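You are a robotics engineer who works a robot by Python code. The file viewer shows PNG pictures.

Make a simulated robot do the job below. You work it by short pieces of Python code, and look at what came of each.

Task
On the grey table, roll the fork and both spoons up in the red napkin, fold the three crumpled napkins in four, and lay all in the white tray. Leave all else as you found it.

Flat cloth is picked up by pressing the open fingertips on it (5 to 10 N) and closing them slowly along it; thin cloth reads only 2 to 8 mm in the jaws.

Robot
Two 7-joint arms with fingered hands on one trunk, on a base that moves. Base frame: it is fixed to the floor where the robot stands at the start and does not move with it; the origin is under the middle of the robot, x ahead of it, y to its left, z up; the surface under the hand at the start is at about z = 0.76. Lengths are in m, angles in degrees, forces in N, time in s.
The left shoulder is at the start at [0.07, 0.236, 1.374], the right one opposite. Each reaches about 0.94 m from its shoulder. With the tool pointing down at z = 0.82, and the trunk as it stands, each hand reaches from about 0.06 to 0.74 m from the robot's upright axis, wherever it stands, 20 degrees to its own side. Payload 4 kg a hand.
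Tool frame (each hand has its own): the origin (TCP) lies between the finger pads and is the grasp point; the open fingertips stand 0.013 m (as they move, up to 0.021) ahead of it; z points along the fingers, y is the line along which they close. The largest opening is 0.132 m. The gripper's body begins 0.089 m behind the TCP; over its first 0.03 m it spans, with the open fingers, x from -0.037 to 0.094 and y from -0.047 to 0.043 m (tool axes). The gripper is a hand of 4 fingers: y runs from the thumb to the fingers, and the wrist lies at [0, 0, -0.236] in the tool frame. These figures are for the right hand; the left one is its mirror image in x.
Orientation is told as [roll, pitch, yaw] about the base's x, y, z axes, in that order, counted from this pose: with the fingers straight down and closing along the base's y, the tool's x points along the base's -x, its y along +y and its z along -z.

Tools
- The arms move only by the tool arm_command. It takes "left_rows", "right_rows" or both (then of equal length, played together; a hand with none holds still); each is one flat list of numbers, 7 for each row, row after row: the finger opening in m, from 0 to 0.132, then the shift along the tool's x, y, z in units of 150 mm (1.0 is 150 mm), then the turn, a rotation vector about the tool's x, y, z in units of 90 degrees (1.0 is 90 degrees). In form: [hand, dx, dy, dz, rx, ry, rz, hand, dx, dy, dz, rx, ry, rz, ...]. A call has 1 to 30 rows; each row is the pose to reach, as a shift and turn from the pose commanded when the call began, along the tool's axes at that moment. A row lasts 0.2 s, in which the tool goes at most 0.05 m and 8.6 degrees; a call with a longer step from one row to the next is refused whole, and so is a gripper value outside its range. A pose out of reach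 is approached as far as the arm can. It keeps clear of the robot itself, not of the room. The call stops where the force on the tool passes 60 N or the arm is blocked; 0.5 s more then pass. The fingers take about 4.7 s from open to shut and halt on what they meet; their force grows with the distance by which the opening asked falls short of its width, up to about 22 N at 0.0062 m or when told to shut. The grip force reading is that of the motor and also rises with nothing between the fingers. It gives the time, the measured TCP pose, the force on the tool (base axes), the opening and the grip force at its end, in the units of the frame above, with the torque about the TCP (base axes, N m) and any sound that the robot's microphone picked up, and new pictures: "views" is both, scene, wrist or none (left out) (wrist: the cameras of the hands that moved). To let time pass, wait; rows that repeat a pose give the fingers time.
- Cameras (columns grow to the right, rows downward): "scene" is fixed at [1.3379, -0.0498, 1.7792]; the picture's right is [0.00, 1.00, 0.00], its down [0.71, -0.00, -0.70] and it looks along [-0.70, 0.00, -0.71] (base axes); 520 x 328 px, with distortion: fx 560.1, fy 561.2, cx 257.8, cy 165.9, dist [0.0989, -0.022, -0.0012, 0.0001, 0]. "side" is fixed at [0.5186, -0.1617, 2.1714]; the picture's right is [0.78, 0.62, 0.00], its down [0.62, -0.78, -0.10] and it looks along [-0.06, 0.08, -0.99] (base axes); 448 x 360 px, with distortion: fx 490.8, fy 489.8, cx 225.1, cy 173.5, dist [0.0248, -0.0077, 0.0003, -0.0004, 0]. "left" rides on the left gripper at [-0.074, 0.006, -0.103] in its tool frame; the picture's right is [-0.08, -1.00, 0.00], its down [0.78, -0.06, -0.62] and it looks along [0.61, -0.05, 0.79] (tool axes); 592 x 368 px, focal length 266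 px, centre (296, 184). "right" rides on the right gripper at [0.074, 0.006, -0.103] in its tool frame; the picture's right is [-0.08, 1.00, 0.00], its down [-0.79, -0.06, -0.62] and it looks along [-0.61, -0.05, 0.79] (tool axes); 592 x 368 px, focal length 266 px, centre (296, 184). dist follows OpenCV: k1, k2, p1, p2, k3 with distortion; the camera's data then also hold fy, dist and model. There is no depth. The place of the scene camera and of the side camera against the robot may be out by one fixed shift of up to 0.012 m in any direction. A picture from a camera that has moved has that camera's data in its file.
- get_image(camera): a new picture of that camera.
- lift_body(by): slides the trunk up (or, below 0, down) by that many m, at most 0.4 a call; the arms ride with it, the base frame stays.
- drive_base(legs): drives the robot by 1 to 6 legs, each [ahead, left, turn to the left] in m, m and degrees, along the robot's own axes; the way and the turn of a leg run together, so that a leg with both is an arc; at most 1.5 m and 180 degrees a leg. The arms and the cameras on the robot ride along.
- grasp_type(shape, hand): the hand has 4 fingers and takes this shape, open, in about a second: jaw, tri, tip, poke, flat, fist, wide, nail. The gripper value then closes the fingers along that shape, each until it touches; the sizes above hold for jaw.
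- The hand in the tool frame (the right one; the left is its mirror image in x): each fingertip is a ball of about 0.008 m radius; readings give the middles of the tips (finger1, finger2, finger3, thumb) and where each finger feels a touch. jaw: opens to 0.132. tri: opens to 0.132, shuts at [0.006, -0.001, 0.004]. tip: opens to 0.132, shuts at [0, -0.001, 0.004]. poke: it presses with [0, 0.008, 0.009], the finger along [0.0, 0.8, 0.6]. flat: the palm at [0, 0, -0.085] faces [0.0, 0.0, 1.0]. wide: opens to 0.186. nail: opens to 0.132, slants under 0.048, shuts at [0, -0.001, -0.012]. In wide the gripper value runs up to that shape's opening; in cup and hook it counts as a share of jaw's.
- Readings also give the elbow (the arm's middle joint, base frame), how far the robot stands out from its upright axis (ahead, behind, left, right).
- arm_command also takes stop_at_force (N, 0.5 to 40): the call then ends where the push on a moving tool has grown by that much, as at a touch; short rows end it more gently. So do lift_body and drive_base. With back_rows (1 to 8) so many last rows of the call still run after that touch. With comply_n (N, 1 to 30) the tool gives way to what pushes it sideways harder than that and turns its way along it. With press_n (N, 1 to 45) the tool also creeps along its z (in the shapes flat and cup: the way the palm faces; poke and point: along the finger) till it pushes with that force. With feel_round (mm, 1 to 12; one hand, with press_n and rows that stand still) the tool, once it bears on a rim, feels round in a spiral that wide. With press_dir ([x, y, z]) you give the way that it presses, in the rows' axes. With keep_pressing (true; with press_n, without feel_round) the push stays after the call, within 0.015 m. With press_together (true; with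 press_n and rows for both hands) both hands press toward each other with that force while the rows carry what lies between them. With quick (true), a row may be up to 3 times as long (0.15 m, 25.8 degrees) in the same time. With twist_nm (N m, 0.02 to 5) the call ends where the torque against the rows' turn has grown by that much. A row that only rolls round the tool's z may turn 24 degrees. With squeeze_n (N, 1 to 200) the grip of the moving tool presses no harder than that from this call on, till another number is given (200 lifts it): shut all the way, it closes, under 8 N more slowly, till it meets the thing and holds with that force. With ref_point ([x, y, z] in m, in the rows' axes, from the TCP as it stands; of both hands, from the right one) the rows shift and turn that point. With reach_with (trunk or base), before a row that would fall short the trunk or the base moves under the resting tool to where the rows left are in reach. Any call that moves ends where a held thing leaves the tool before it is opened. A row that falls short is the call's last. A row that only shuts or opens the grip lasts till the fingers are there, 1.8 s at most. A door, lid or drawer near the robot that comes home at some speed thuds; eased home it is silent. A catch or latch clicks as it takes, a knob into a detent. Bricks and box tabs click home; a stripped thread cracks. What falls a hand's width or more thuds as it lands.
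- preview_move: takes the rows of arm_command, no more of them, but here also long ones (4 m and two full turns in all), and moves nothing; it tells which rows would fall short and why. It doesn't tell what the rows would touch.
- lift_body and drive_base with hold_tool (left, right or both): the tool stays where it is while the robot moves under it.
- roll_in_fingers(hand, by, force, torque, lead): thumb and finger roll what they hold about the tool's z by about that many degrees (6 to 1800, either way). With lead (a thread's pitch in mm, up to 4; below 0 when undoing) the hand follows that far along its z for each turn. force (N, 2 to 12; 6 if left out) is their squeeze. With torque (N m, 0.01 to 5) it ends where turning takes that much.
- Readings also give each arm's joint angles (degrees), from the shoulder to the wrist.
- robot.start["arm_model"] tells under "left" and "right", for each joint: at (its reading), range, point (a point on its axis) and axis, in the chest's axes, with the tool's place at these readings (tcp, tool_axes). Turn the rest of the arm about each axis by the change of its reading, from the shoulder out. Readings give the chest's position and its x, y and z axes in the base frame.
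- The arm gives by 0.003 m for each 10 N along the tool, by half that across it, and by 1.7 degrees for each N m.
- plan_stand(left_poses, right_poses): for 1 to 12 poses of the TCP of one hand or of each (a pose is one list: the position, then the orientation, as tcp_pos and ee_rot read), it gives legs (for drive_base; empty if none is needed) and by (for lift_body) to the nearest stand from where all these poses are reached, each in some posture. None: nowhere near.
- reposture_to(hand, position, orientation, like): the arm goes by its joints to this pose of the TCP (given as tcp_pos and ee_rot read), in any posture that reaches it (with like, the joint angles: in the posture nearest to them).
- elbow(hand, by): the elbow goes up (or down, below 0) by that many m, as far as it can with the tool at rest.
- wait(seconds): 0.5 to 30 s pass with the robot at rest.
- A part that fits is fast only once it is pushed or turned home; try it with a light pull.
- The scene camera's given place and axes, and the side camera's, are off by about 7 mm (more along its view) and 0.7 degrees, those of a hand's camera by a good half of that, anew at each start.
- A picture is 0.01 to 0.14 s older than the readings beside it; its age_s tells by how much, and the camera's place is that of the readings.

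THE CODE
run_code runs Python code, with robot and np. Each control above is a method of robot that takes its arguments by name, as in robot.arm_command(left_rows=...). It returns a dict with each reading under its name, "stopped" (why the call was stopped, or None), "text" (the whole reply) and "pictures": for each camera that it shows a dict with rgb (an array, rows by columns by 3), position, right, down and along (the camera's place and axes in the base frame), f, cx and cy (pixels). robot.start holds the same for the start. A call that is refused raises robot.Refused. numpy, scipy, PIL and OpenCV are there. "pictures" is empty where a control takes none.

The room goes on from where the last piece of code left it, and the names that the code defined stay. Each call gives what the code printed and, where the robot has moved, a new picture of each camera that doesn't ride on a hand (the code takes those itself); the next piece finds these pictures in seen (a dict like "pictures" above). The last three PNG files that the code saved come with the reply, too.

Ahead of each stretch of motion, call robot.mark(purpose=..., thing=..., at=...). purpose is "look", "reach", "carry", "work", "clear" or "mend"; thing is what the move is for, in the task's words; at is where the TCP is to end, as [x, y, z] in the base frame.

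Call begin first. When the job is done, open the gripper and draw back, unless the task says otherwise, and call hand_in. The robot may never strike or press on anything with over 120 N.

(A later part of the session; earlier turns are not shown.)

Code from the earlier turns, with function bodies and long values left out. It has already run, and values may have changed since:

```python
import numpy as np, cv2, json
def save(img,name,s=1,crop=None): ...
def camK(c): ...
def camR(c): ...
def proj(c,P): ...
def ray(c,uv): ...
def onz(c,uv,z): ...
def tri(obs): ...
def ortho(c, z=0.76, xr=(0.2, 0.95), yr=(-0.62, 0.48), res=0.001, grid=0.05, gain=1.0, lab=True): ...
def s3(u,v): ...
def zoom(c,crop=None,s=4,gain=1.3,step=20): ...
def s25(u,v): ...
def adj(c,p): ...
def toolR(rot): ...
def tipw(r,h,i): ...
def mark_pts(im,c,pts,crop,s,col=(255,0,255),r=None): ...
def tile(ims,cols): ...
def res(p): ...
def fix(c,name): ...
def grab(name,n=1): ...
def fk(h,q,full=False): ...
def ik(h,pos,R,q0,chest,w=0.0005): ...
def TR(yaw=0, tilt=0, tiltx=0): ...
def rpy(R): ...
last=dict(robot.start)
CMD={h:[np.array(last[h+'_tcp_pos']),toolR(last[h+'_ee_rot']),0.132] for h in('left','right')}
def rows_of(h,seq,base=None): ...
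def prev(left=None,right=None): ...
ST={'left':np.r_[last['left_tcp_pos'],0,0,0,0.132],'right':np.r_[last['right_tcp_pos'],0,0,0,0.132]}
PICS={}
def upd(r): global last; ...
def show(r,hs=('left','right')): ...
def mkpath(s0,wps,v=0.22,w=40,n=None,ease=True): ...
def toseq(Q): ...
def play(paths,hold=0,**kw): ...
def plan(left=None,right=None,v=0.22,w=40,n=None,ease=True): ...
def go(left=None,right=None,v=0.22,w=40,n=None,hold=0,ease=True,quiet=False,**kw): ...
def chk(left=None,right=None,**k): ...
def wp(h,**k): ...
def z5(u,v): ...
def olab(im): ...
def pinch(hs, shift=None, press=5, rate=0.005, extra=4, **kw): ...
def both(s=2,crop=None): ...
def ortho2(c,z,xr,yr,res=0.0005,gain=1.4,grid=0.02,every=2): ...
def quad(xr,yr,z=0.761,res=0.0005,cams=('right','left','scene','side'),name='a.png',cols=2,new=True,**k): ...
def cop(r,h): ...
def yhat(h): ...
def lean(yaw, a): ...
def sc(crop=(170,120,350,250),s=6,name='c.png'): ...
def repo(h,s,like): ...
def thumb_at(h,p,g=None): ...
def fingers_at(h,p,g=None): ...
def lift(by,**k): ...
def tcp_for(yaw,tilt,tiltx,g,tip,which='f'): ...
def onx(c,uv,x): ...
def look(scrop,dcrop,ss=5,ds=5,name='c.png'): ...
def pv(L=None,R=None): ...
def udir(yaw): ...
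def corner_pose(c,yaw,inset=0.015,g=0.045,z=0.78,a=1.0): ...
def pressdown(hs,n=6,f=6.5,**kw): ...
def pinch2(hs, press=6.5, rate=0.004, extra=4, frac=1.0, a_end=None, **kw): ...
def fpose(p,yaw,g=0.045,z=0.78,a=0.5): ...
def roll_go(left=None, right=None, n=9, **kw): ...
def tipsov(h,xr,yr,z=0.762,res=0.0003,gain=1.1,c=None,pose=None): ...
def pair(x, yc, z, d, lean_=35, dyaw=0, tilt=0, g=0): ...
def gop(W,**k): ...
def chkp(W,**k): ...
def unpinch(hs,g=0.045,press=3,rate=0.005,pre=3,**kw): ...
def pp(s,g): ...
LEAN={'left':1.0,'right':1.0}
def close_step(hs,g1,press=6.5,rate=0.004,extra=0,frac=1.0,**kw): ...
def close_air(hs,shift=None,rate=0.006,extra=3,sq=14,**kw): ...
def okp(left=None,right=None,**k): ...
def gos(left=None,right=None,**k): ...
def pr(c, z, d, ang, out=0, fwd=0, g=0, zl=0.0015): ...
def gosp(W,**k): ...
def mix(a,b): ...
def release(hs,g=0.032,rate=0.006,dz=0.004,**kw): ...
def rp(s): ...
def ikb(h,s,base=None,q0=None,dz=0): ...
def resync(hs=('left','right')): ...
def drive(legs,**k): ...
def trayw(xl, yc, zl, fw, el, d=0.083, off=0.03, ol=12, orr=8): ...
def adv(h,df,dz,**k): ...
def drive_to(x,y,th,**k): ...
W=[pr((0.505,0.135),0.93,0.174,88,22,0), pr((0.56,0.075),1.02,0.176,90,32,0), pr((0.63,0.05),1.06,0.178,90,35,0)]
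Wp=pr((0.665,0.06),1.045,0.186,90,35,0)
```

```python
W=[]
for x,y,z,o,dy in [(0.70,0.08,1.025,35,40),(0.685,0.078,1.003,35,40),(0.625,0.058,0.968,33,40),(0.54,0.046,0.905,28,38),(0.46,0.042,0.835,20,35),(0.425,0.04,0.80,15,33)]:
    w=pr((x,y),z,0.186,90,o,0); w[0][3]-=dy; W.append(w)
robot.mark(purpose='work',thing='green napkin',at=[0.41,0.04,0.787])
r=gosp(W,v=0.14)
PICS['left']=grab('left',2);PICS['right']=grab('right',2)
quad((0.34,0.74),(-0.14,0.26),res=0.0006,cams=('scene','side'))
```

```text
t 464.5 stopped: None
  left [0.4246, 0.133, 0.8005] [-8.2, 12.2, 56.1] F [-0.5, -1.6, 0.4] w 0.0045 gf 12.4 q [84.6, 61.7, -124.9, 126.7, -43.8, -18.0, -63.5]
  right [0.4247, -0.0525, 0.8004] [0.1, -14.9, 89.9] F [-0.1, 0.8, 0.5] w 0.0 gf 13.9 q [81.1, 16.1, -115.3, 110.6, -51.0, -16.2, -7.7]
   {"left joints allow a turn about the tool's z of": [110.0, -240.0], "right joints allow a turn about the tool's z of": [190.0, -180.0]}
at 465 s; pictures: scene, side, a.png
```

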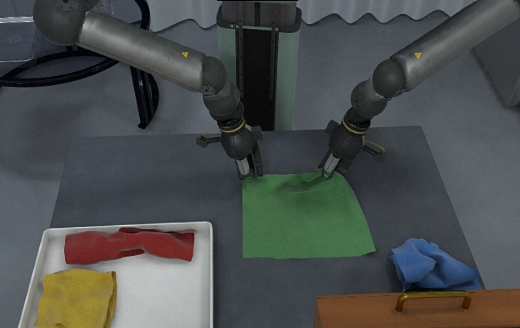

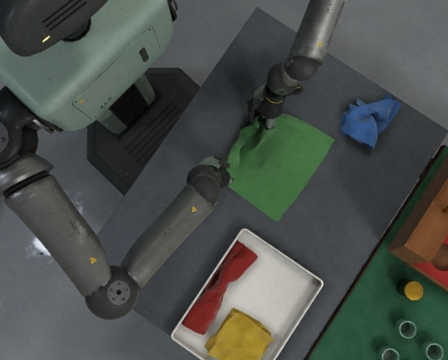

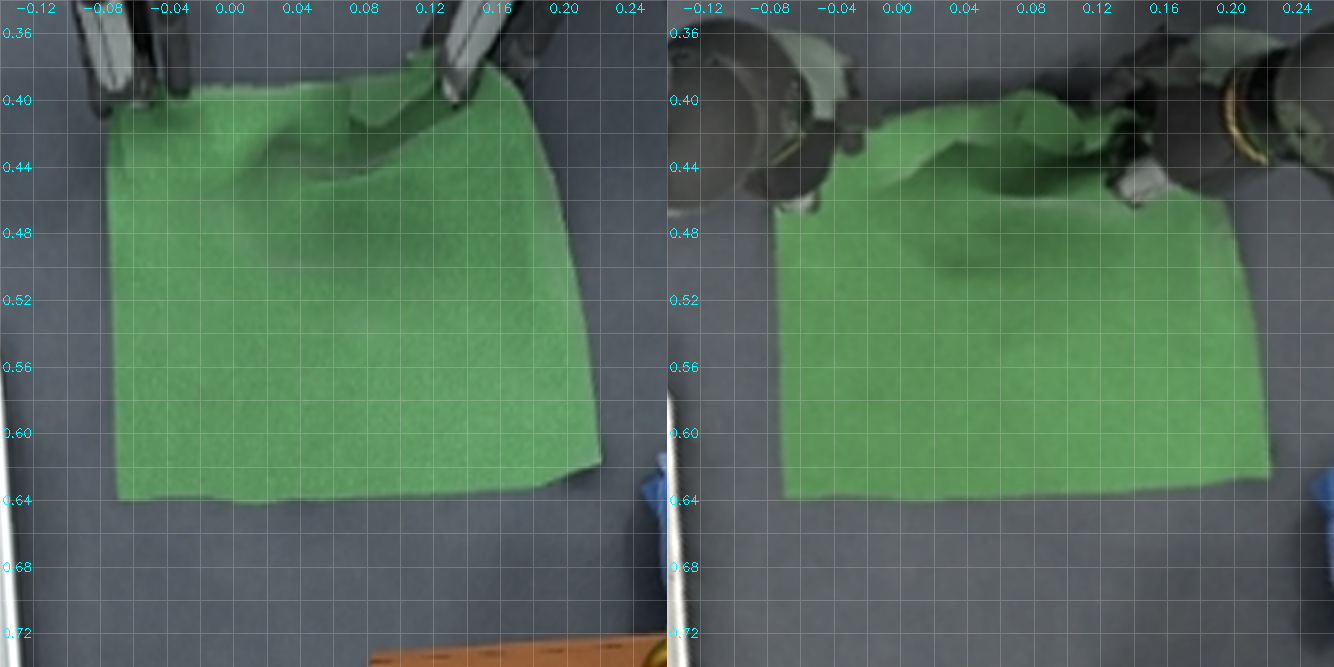

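```python
w=pr((0.408,0.043),0.783,0.192,90,4,0); w[0][3]-=35
r=gosp([w],v=0.08)
robot.mark(purpose='clear',thing='green napkin',at=[0.40,0.043,0.83])
r=release(['left','right'],g=0.04,dz=0.002)
H=pr((0.485,0.073),0.845,0.22,91,3,0,g=0.052)
a=[wp('left',dz=0.03,dx=-0.012,dy=0.012,g=0.046),wp('right',dz=0.03,dx=-0.015,g=0.046)]
robot.mark(purpose='reach',thing='green napkin',at=[0.485,0.073,0.845])
r=gosp([a,H],v=0.18)
quad((0.32,0.70),(-0.12,0.26),res=0.0006)
```

```text
t 465.9 stopped: None
  left [0.409, 0.1395, 0.7849] [-2.4, 3.5, 55.1] F [0.1, -1.3, 0.4] w 0.0046 gf 11.8 q [83.7, 51.7, -125.8, 127.1, -53.1, -25.6, -51.9]
  right [0.4078, -0.0541, 0.7826] [0.0, -4.0, 89.9] F [-0.2, 0.6, 0.4] w 0.0 gf 13.7 q [80.7, 5.4, -116.7, 106.5, -61.7, -16.9, 2.6]
   {"left joints allow a turn about the tool's z of": [120.0, -230.0], "right joints allow a turn about the tool's z of": [180.0, -190.0]}
t 468.0 stopped: None
  left [0.3917, 0.1501, 0.7872] [-2.2, 3.2, 55.1] F [-0.2, -1.4, 0.2] w 0.0382 gf 0.1 q [81.3, 54.9, -124.1, 129.7, -54.9, -28.1, -52.6]
  right [0.3881, -0.053, 0.7857] [0.0, -4.0, 89.9] F [-0.1, 0.2, 0.1] w 0.0378 gf 0.1 q [80.2, 5.1, -116.7, 109.5, -62.6, -18.8, 5.7]
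   {"left joints allow a turn about the tool's z of": [120.0, -230.0], "right joints allow a turn about the tool's z of": [170.0, -190.0]}
t 470.1 stopped: None
  left [0.4827, 0.1824, 0.8456] [0.1, 3.0, 90.5] F [-0.4, -1.1, 0.3] w 0.0506 gf 0.0 q [91.1, 58.8, -117.9, 122.4, -63.6, -12.5, -23.5]
  right [0.4871, -0.0363, 0.8444] [0.2, -3.1, 90.9] F [-0.2, 0.6, 0.5] w 0.0515 gf 0.0 q [88.0, 3.0, -111.4, 96.7, -65.7, -4.2, -4.0]
   {"left joints allow a turn about the tool's z of": [150.0, -190.0], "right joints allow a turn about the tool's z of": [180.0, -190.0]}
at 470 s; pictures: scene, side, a.png
```

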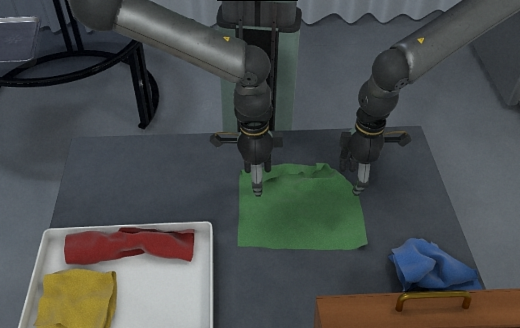

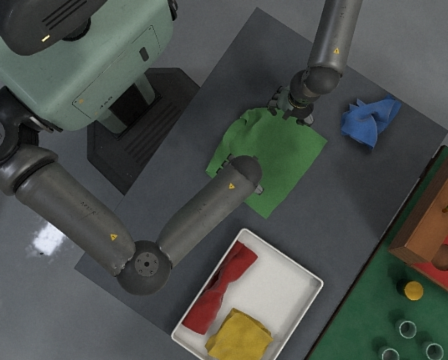

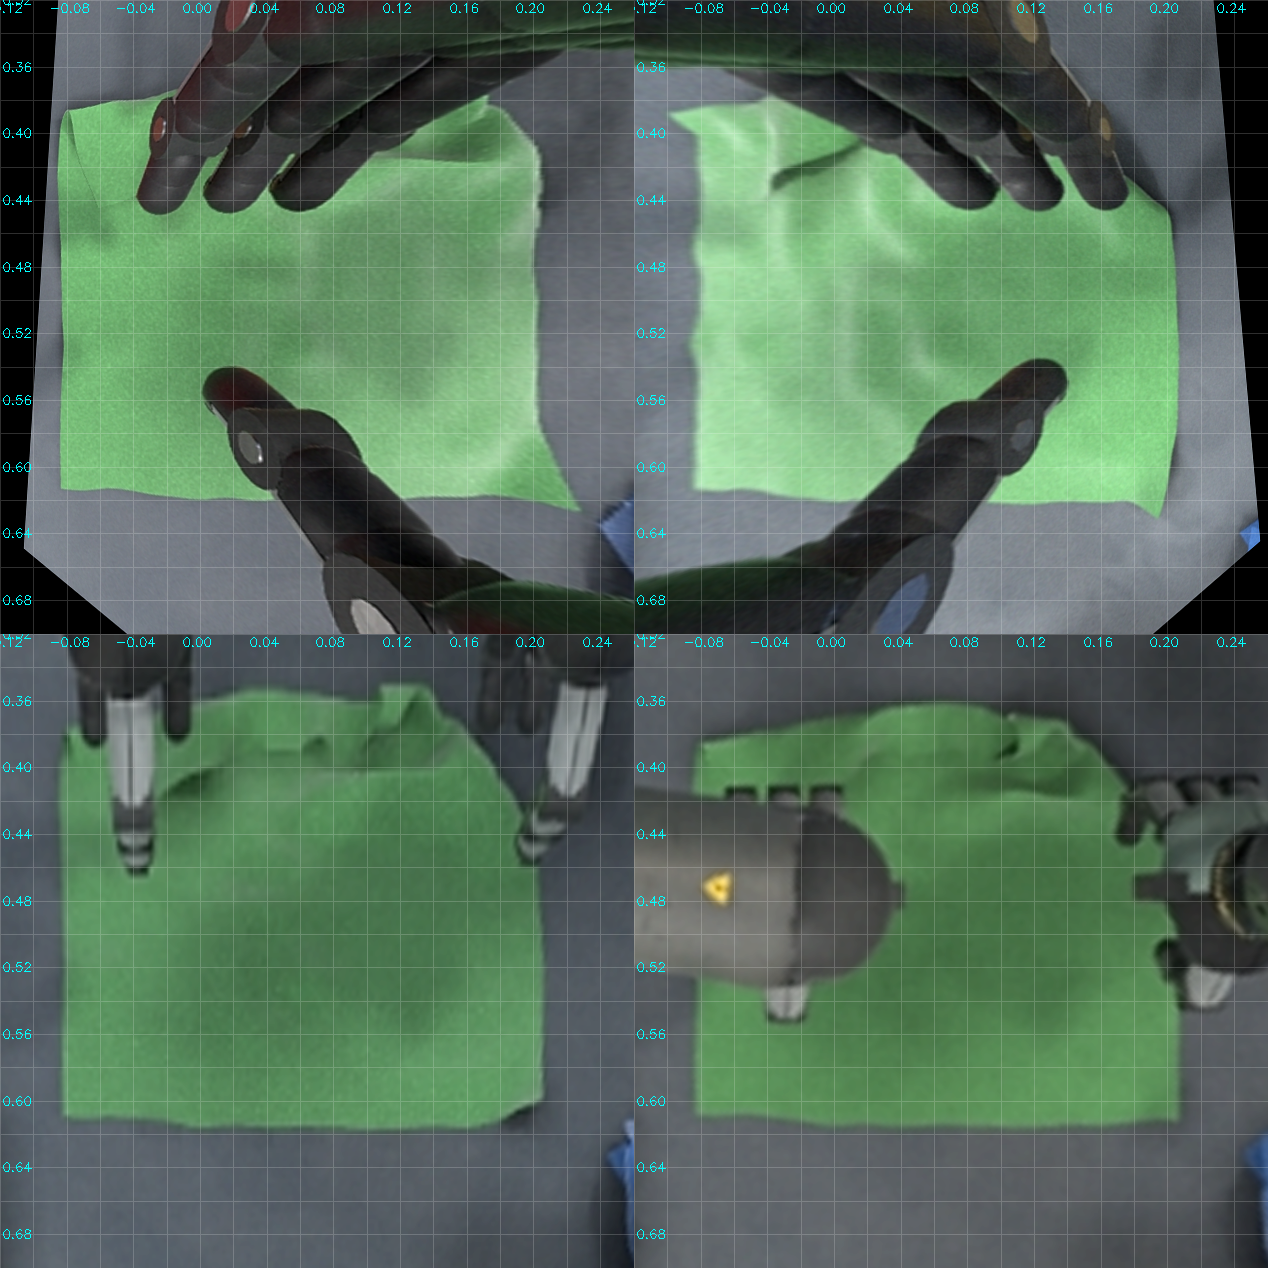

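```python
PICS['left']=grab('left',4);PICS['right']=grab('right',4)
save(np.vstack([zoom(PICS['left'],(120,30,420,230),4,1.1),zoom(PICS['right'],(200,0,500,200),4,1.1)]),'a.png')
PICS['scene']=grab('scene',6);PICS['side']=grab('side',6)
save(np.hstack([zoom(PICS['scene'],(300,150,380,230),9,1.9,10),zoom(PICS['side'],(220,85,300,165),9,1.9,10)]),'b.png')
```

```text
at 470 s; pictures: a.png, b.png
```

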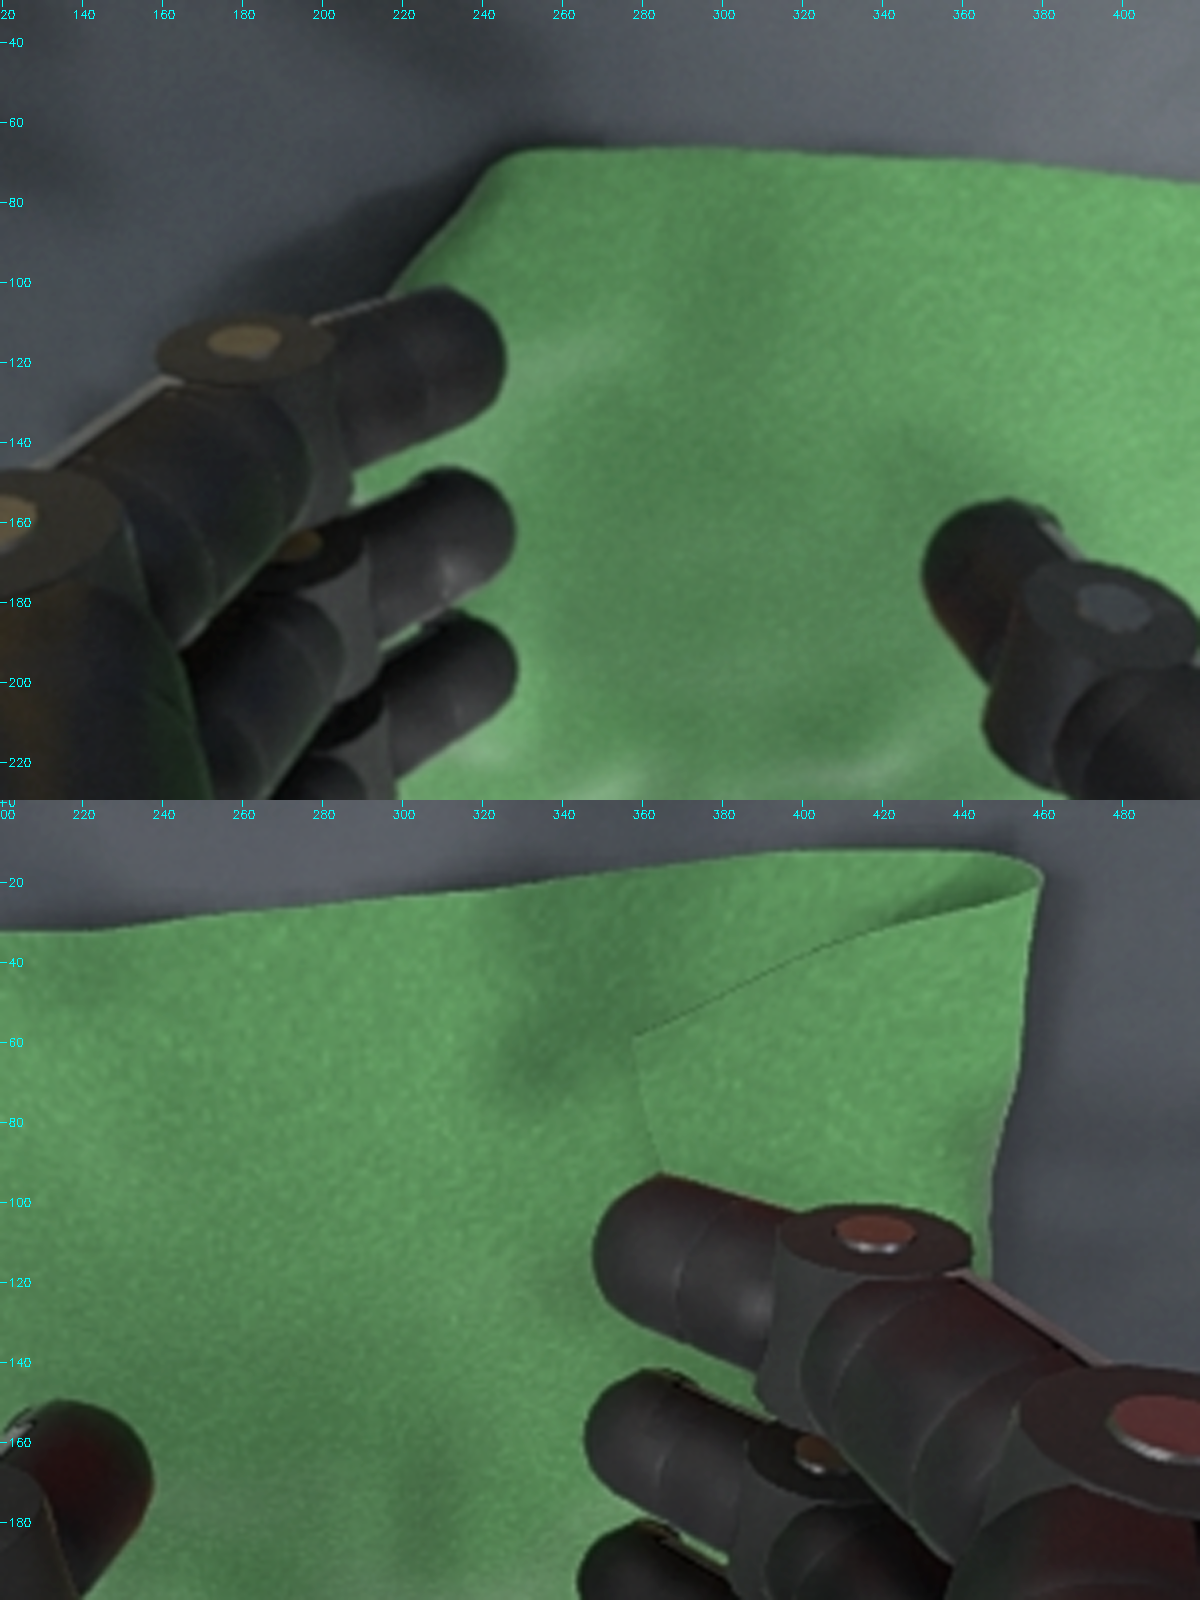

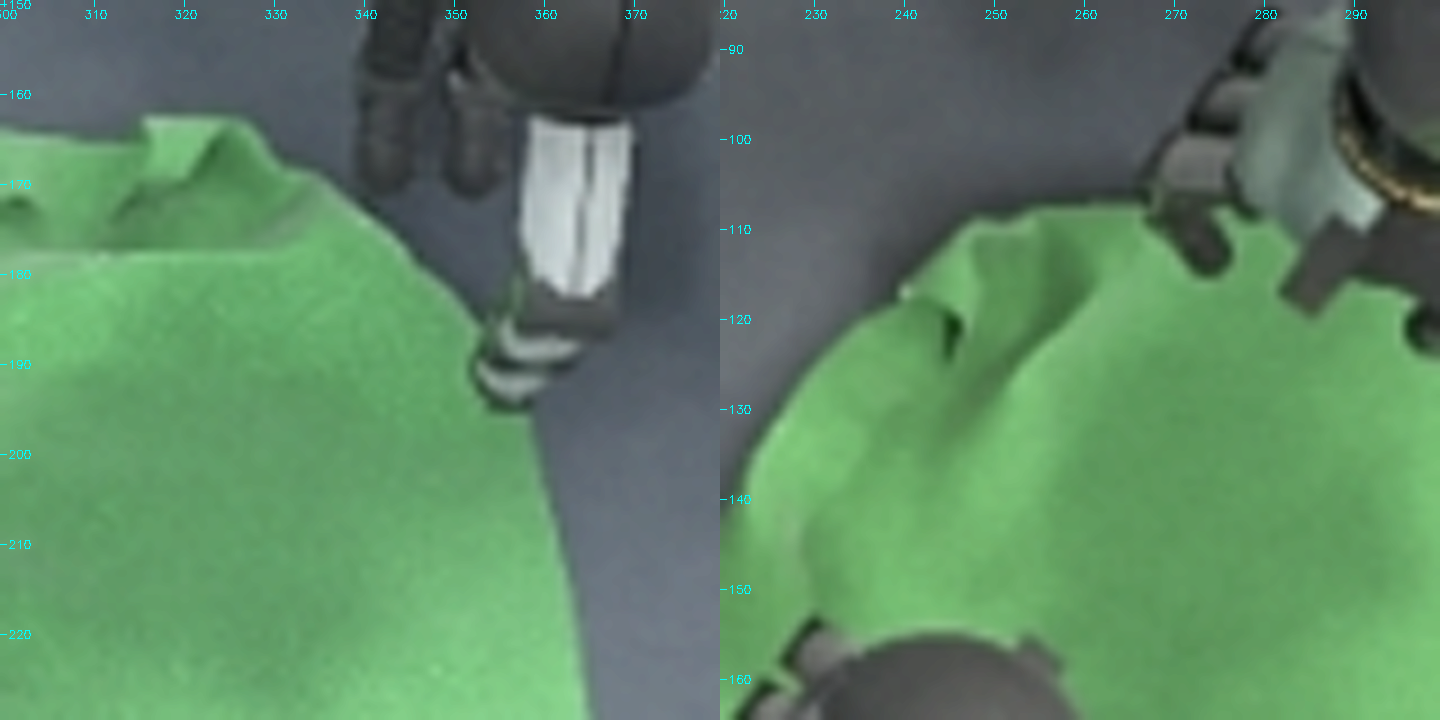

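```python
sr=fpose((0.4345,-0.051),90,g=0.05,z=0.780,a=0.3); sl=fpose((0.4425,0.171),-270,g=0.048,z=0.783,a=1)
print(sr,sl)
robot.mark(purpose='reach',thing='green napkin',at=[float(v) for v in sr[:3]])
up=lambda s,dz:s+np.array([0,0,dz,0,0,0,0])
r=gos([up(sl,0.02),sl],[up(sr,0.02),sr],v=0.15)
robot.mark(purpose='work',thing='green napkin',at=[0.445,-0.051,0.775])
r=pressdown(['right'],4,5)
n=8; Q=np.tile(ST['right'],(n+1,1)); Q[:,:3]=CMD['right'][0]; u=np.minimum(np.arange(1,n+2)/n,1)
Q[:,6]=0.05+0.04*u; Q[:,0]-=0.02*u
r=play({'right':Q},press_n=5); show(r,['right'])
PICS['right']=grab('right',3); PICS['left']=grab('left',3); both(2)
```

```text
[ 4.67525727e-01 -5.10000000e-02  7.80000000e-01  9.00000000e+01
  3.00000000e-01  1.83697020e-17  5.00000000e-02] [ 4.74582388e-01  1.71000000e-01  7.83000000e-01 -2.70000000e+02
  1.00000000e+00 -1.83697020e-16  4.80000000e-02]
t 471.6 stopped: None
  left [0.4745, 0.1716, 0.7829] [1.0, -0.1, 90.2] F [-0.4, -1.4, 0.4] w 0.0477 gf 0.0 q [82.7, 51.2, -119.6, 115.5, -59.6, -17.9, -23.4]
  right [0.4676, -0.0515, 0.78] [0.1, 0.3, 90.3] F [0.0, 0.7, 0.2] w 0.0501 gf 0.1 q [81.8, 0.7, -116.7, 93.0, -63.8, -9.7, -4.3]
   {"left joints allow a turn about the tool's z of": [150.0, -200.0], "right joints allow a turn about the tool's z of": [180.0, -180.0]}
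t 472.9 stopped: None
  right [0.4678, -0.0508, 0.7741] [0.2, -0.2, 89.8] F [-0.3, 0.4, 1.0] w 0.0501 gf 0.0 q [81.1, 0.8, -116.9, 92.3, -63.1, -10.0, -4.6]
   {'left_mean force': [-0.18, -1.28, 0.44], 'right_mean force': [-0.37, 0.53, 0.48], "right joints allow a turn about the tool's z of": [180.0, -180.0]}
t 475.2 stopped: None
  right [0.4473, -0.0512, 0.773] [0.5, -0.1, 90.3] F [-0.8, 0.4, 4.9] w 0.0933 gf 1.4 q [80.4, 1.1, -117.0, 95.4, -63.6, -11.7, -2.5]
   {"right joints allow a turn about the tool's z of": [180.0, -190.0]}
at 475 s; pictures: scene, side, a.png
```

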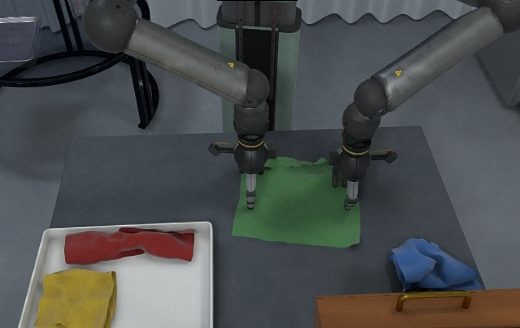

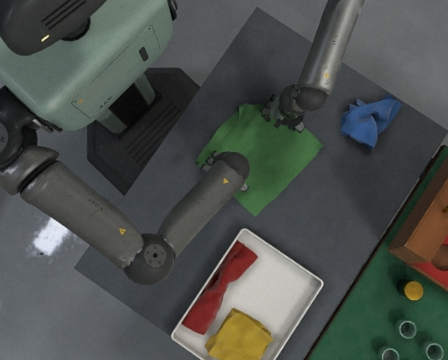

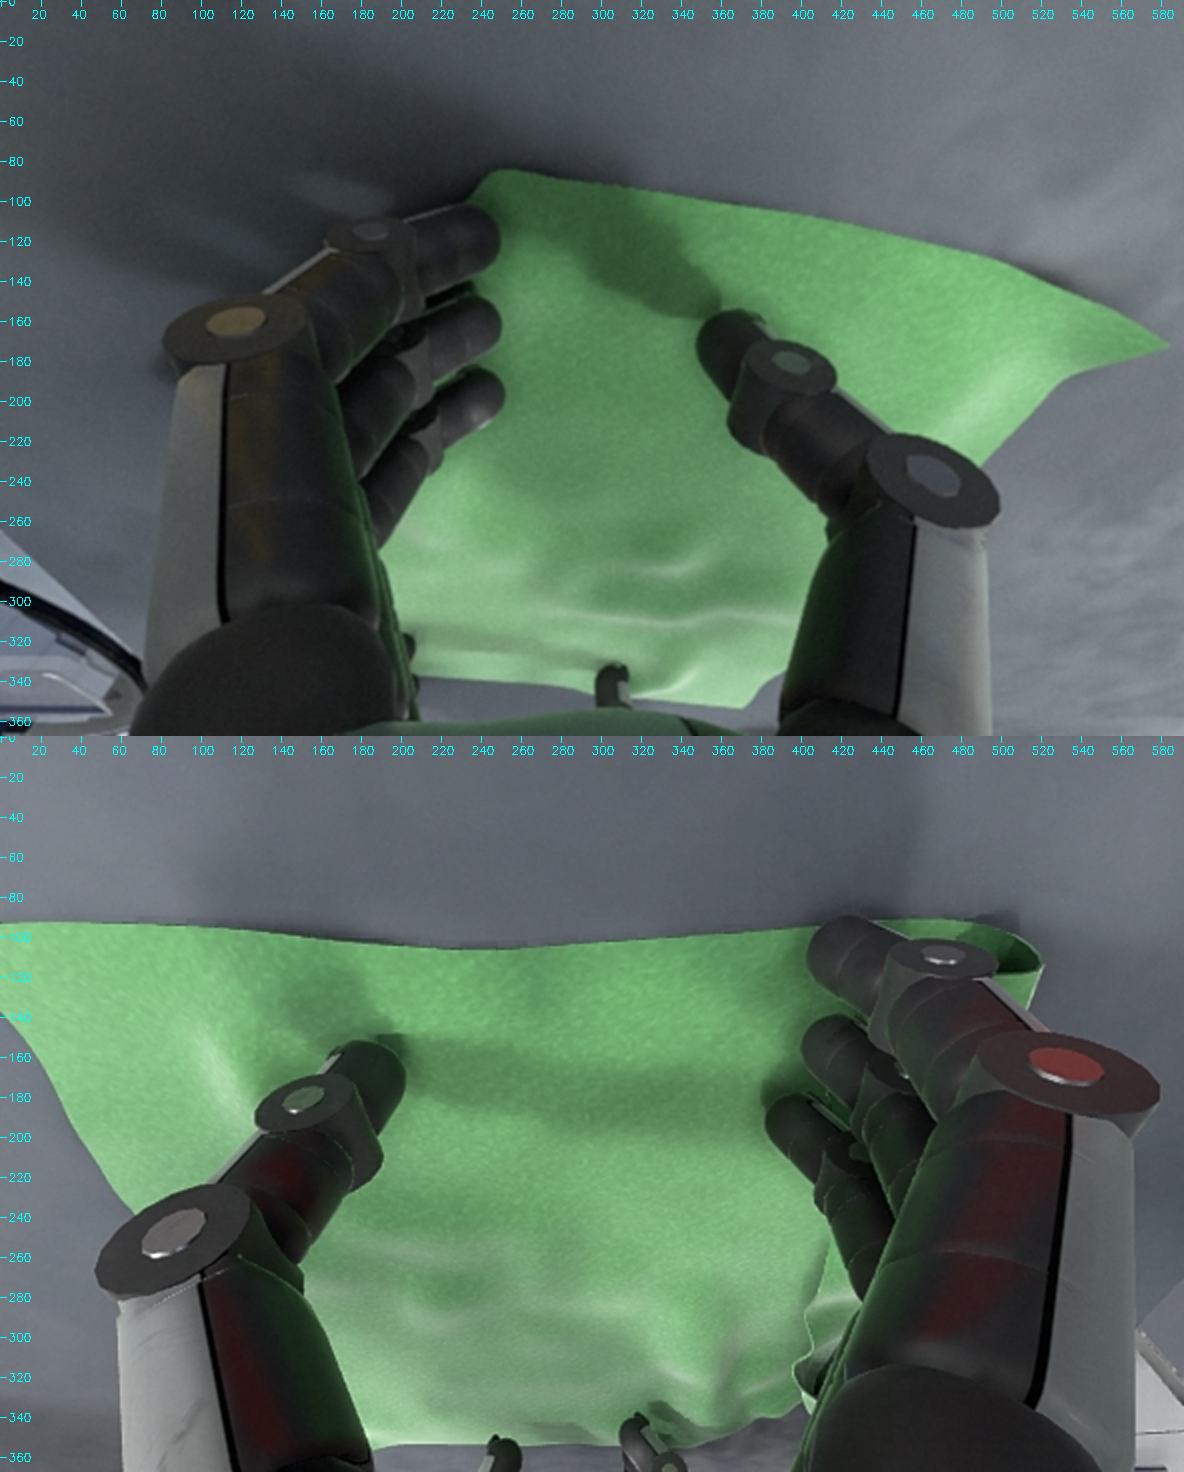

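```python
quad((0.30,0.66),(-0.12,0.24),res=0.0005)
print([tipw(last,'right',i).round(4) for i in range(4)],[tipw(last,'left',i).round(4) for i in range(4)])
```

```text
[array([ 0.3905, -0.0744,  0.769 ]), array([ 0.3888, -0.0515,  0.7685]), array([ 0.3937, -0.0287,  0.7685]), array([ 0.4999, -0.0512,  0.768 ])] [array([0.4425, 0.1946, 0.7789]), array([0.4427, 0.1716, 0.7789]), array([0.4425, 0.1482, 0.7785]), array([0.5089, 0.1717, 0.779 ])]
at 475 s; pictures: a.png
```

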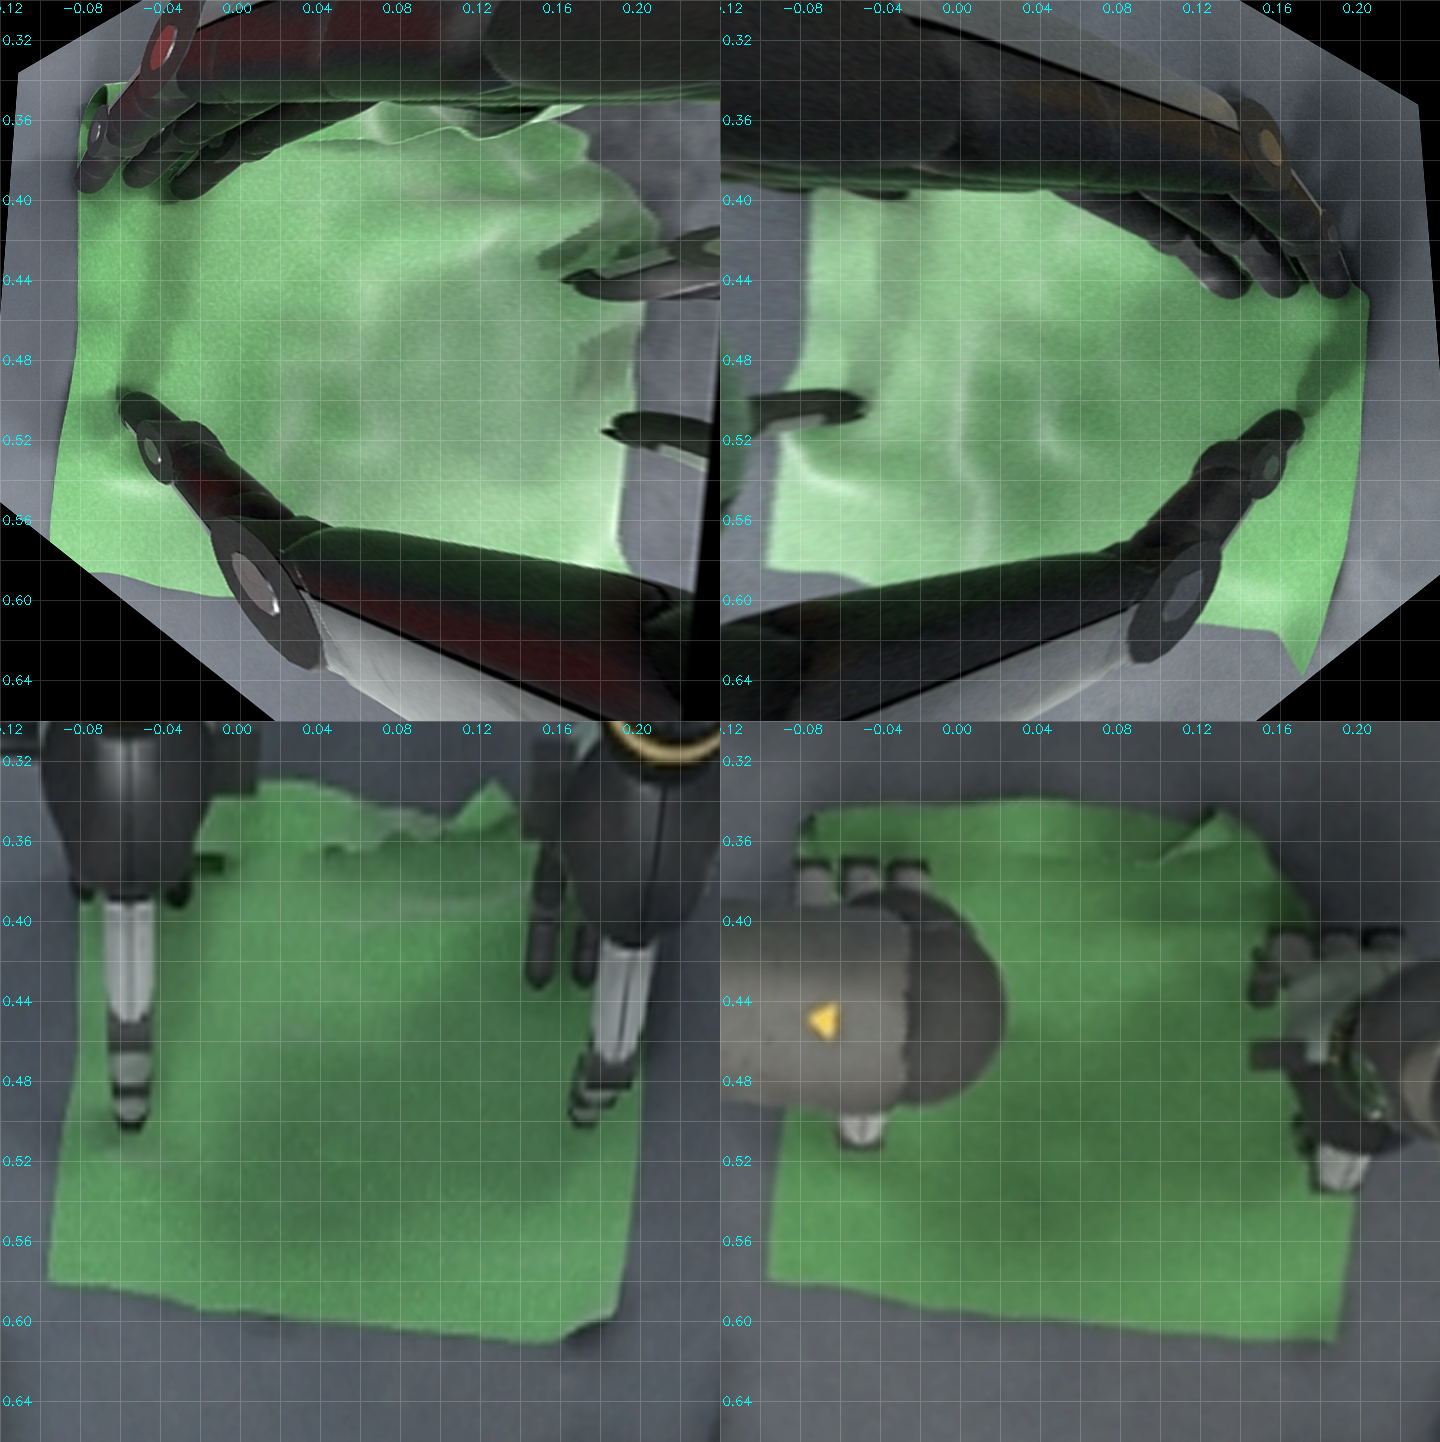

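```python
sr=fpose((0.407,-0.0475),84,g=0.05,z=0.780,a=0.7); sl=fpose((0.439,0.174),-276,g=0.048,z=0.7815,a=1)
robot.mark(purpose='reach',thing='green napkin',at=[float(v) for v in sr[:3]])
r=gos([wp('left'),sl],[wp('right',z=0.783),sr],v=0.1,n=6)
LEAN['right']=0.8
robot.mark(purpose='work',thing='green napkin',at=[0.46,0.06,0.775])
r=pressdown(['left','right'],6,7)
r=close_step(['left','right'],0,press=7,extra=4)
PICS['right']=grab('right',2); PICS['left']=grab('left',2); both(2)
```

```text
t 476.9 stopped: None
  left [0.4711, 0.1703, 0.782] [0.9, 0.1, 84.1] F [0.0, -1.3, 0.3] w 0.0477 gf 0.0 q [82.8, 51.2, -120.1, 116.1, -59.2, -18.5, -29.0]
  right [0.4397, -0.0513, 0.7783] [0.6, 0.1, 83.9] F [-0.5, 0.2, 0.2] w 0.0546 gf 7.1 q [79.9, 1.7, -115.5, 97.1, -65.5, -12.6, 5.0]
   {"left joints allow a turn about the tool's z of": [150.0, -200.0], "right joints allow a turn about the tool's z of": [170.0, -190.0]}
t 478.2 stopped: None
  left [0.4714, 0.1699, 0.7752] [0.5, 0.2, 84.2] F [-0.2, -0.9, 6.8] w 0.0478 gf 0.0 q [81.8, 51.0, -120.3, 115.2, -58.1, -19.2, -29.8]
  right [0.4398, -0.0511, 0.7734] [0.5, 0.1, 83.9] F [-1.2, -0.1, 7.8] w 0.0502 gf 0.0 q [79.4, 1.4, -115.9, 96.2, -65.1, -12.9, 4.3]
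   {'left_mean force': [-0.15, -1.12, 3.26], 'right_mean force': [-0.87, 0.39, 4.57], "left joints allow a turn about the tool's z of": [150.0, -200.0], "right joints allow a turn about the tool's z of": [170.0, -190.0]}
left z 0.7729 w 0.0037 gf 12.5 F [-1.3  0.   7.9] Fy_tool 1.3 cop [-0.03   0.009] touch [] tipz [0.0035, 0.0043, 0.0023, -0.0001]
right z 0.7725 w 0.0054 gf 12.2 F [-0.4  0.   8.6] Fy_tool 0.4 cop [0.011 0.004] touch [] tipz [0.0033, 0.0049, 0.0035, 0.0002]
None []
at 482 s; pictures: scene, side, a.png
```

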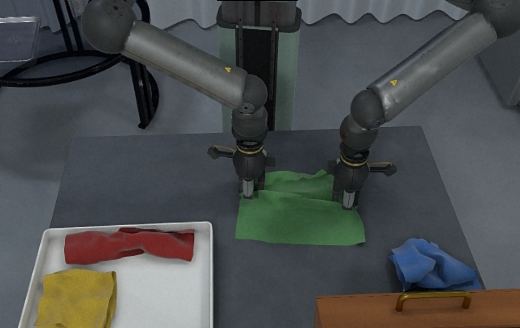

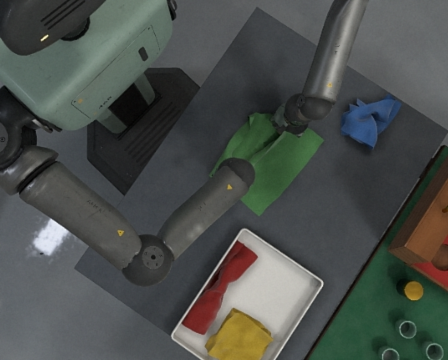

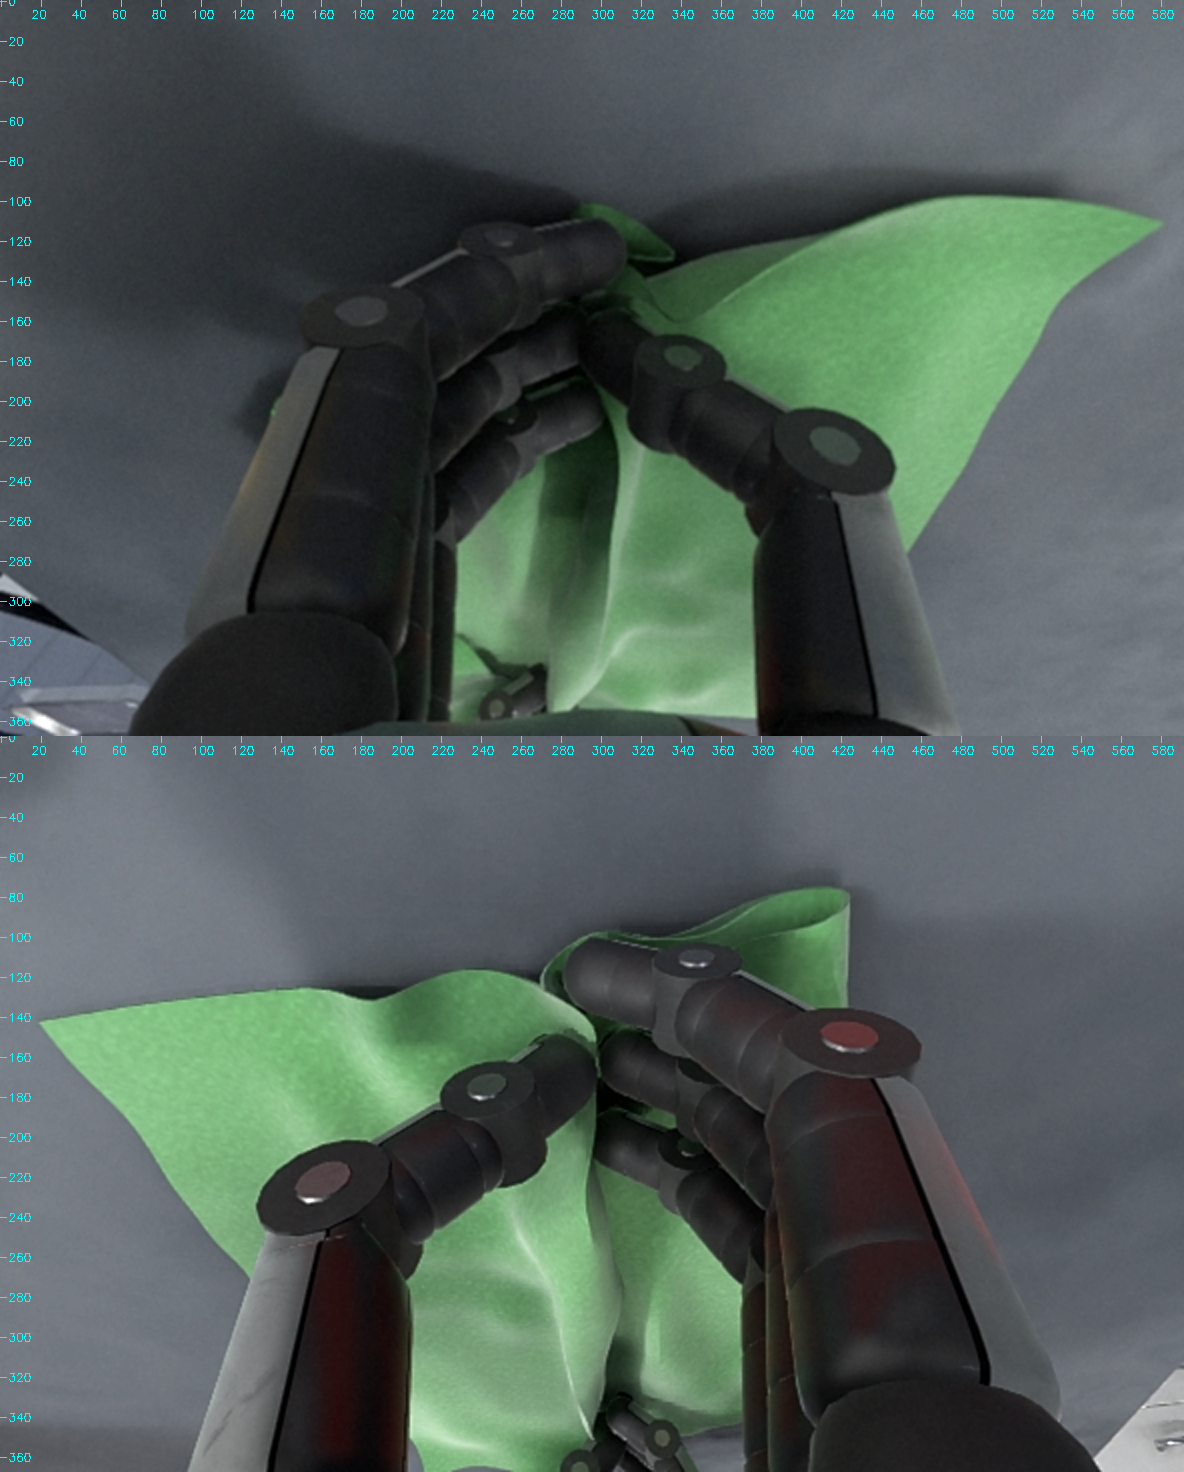

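```python
pl,prr=CMD['left'][0],CMD['right'][0]; c=(pl+prr)/2; d=np.linalg.norm((pl-prr)[:2]); ang=np.degrees(np.arctan2(*(pl-prr)[[1,0]])); print(c,d,ang)
robot.mark(purpose='work',thing='green napkin',at=[0.52,0.055,0.945])
W=[pr(c[:2],0.81,d,ang,2,0),pr((0.50,0.056),0.88,d,ang,8,0),pr((0.52,0.055),0.945,d,ang-2,12,0)]
r=gosp(W,v=0.14)
PICS['right']=grab('right',2); PICS['left']=grab('left',2); both(2)
look((220,120,400,260),(220,90,350,240),5,5)
```

```text
[0.47975 0.0577  0.7727 ] 0.22252786342388675 82.07016806462339
t 483.7 stopped: stopped in row 4 (left hand): the held thing left the tool; the commanded pose is now the measured one
  left [0.5018, 0.1673, 0.8413] [-0.5, 4.8, 81.9] F [-0.5, -1.3, 0.4] w 0.0 gf 7.0 q [88.7, 56.8, -115.1, 118.4, -62.6, -10.7, -33.8]
  right [0.4719, -0.0537, 0.839] [0.0, -4.3, 82.2] F [-0.4, 0.5, 0.0] w 0.0042 gf 12.4 q [85.3, 7.6, -109.6, 102.0, -66.8, -9.3, 4.8]
   {"left joints allow a turn about the tool's z of": [140.0, -210.0], "right joints allow a turn about the tool's z of": [170.0, -190.0], 'stopped in row 4 (left hand)': 'the held thing left the tool; the commanded pose is now the measured one'}
!!! stopped in row 4 (left hand): the held thing left the tool; the commanded pose is now the measured one []
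at 484 s; pictures: scene, side, a.png, c.png
```

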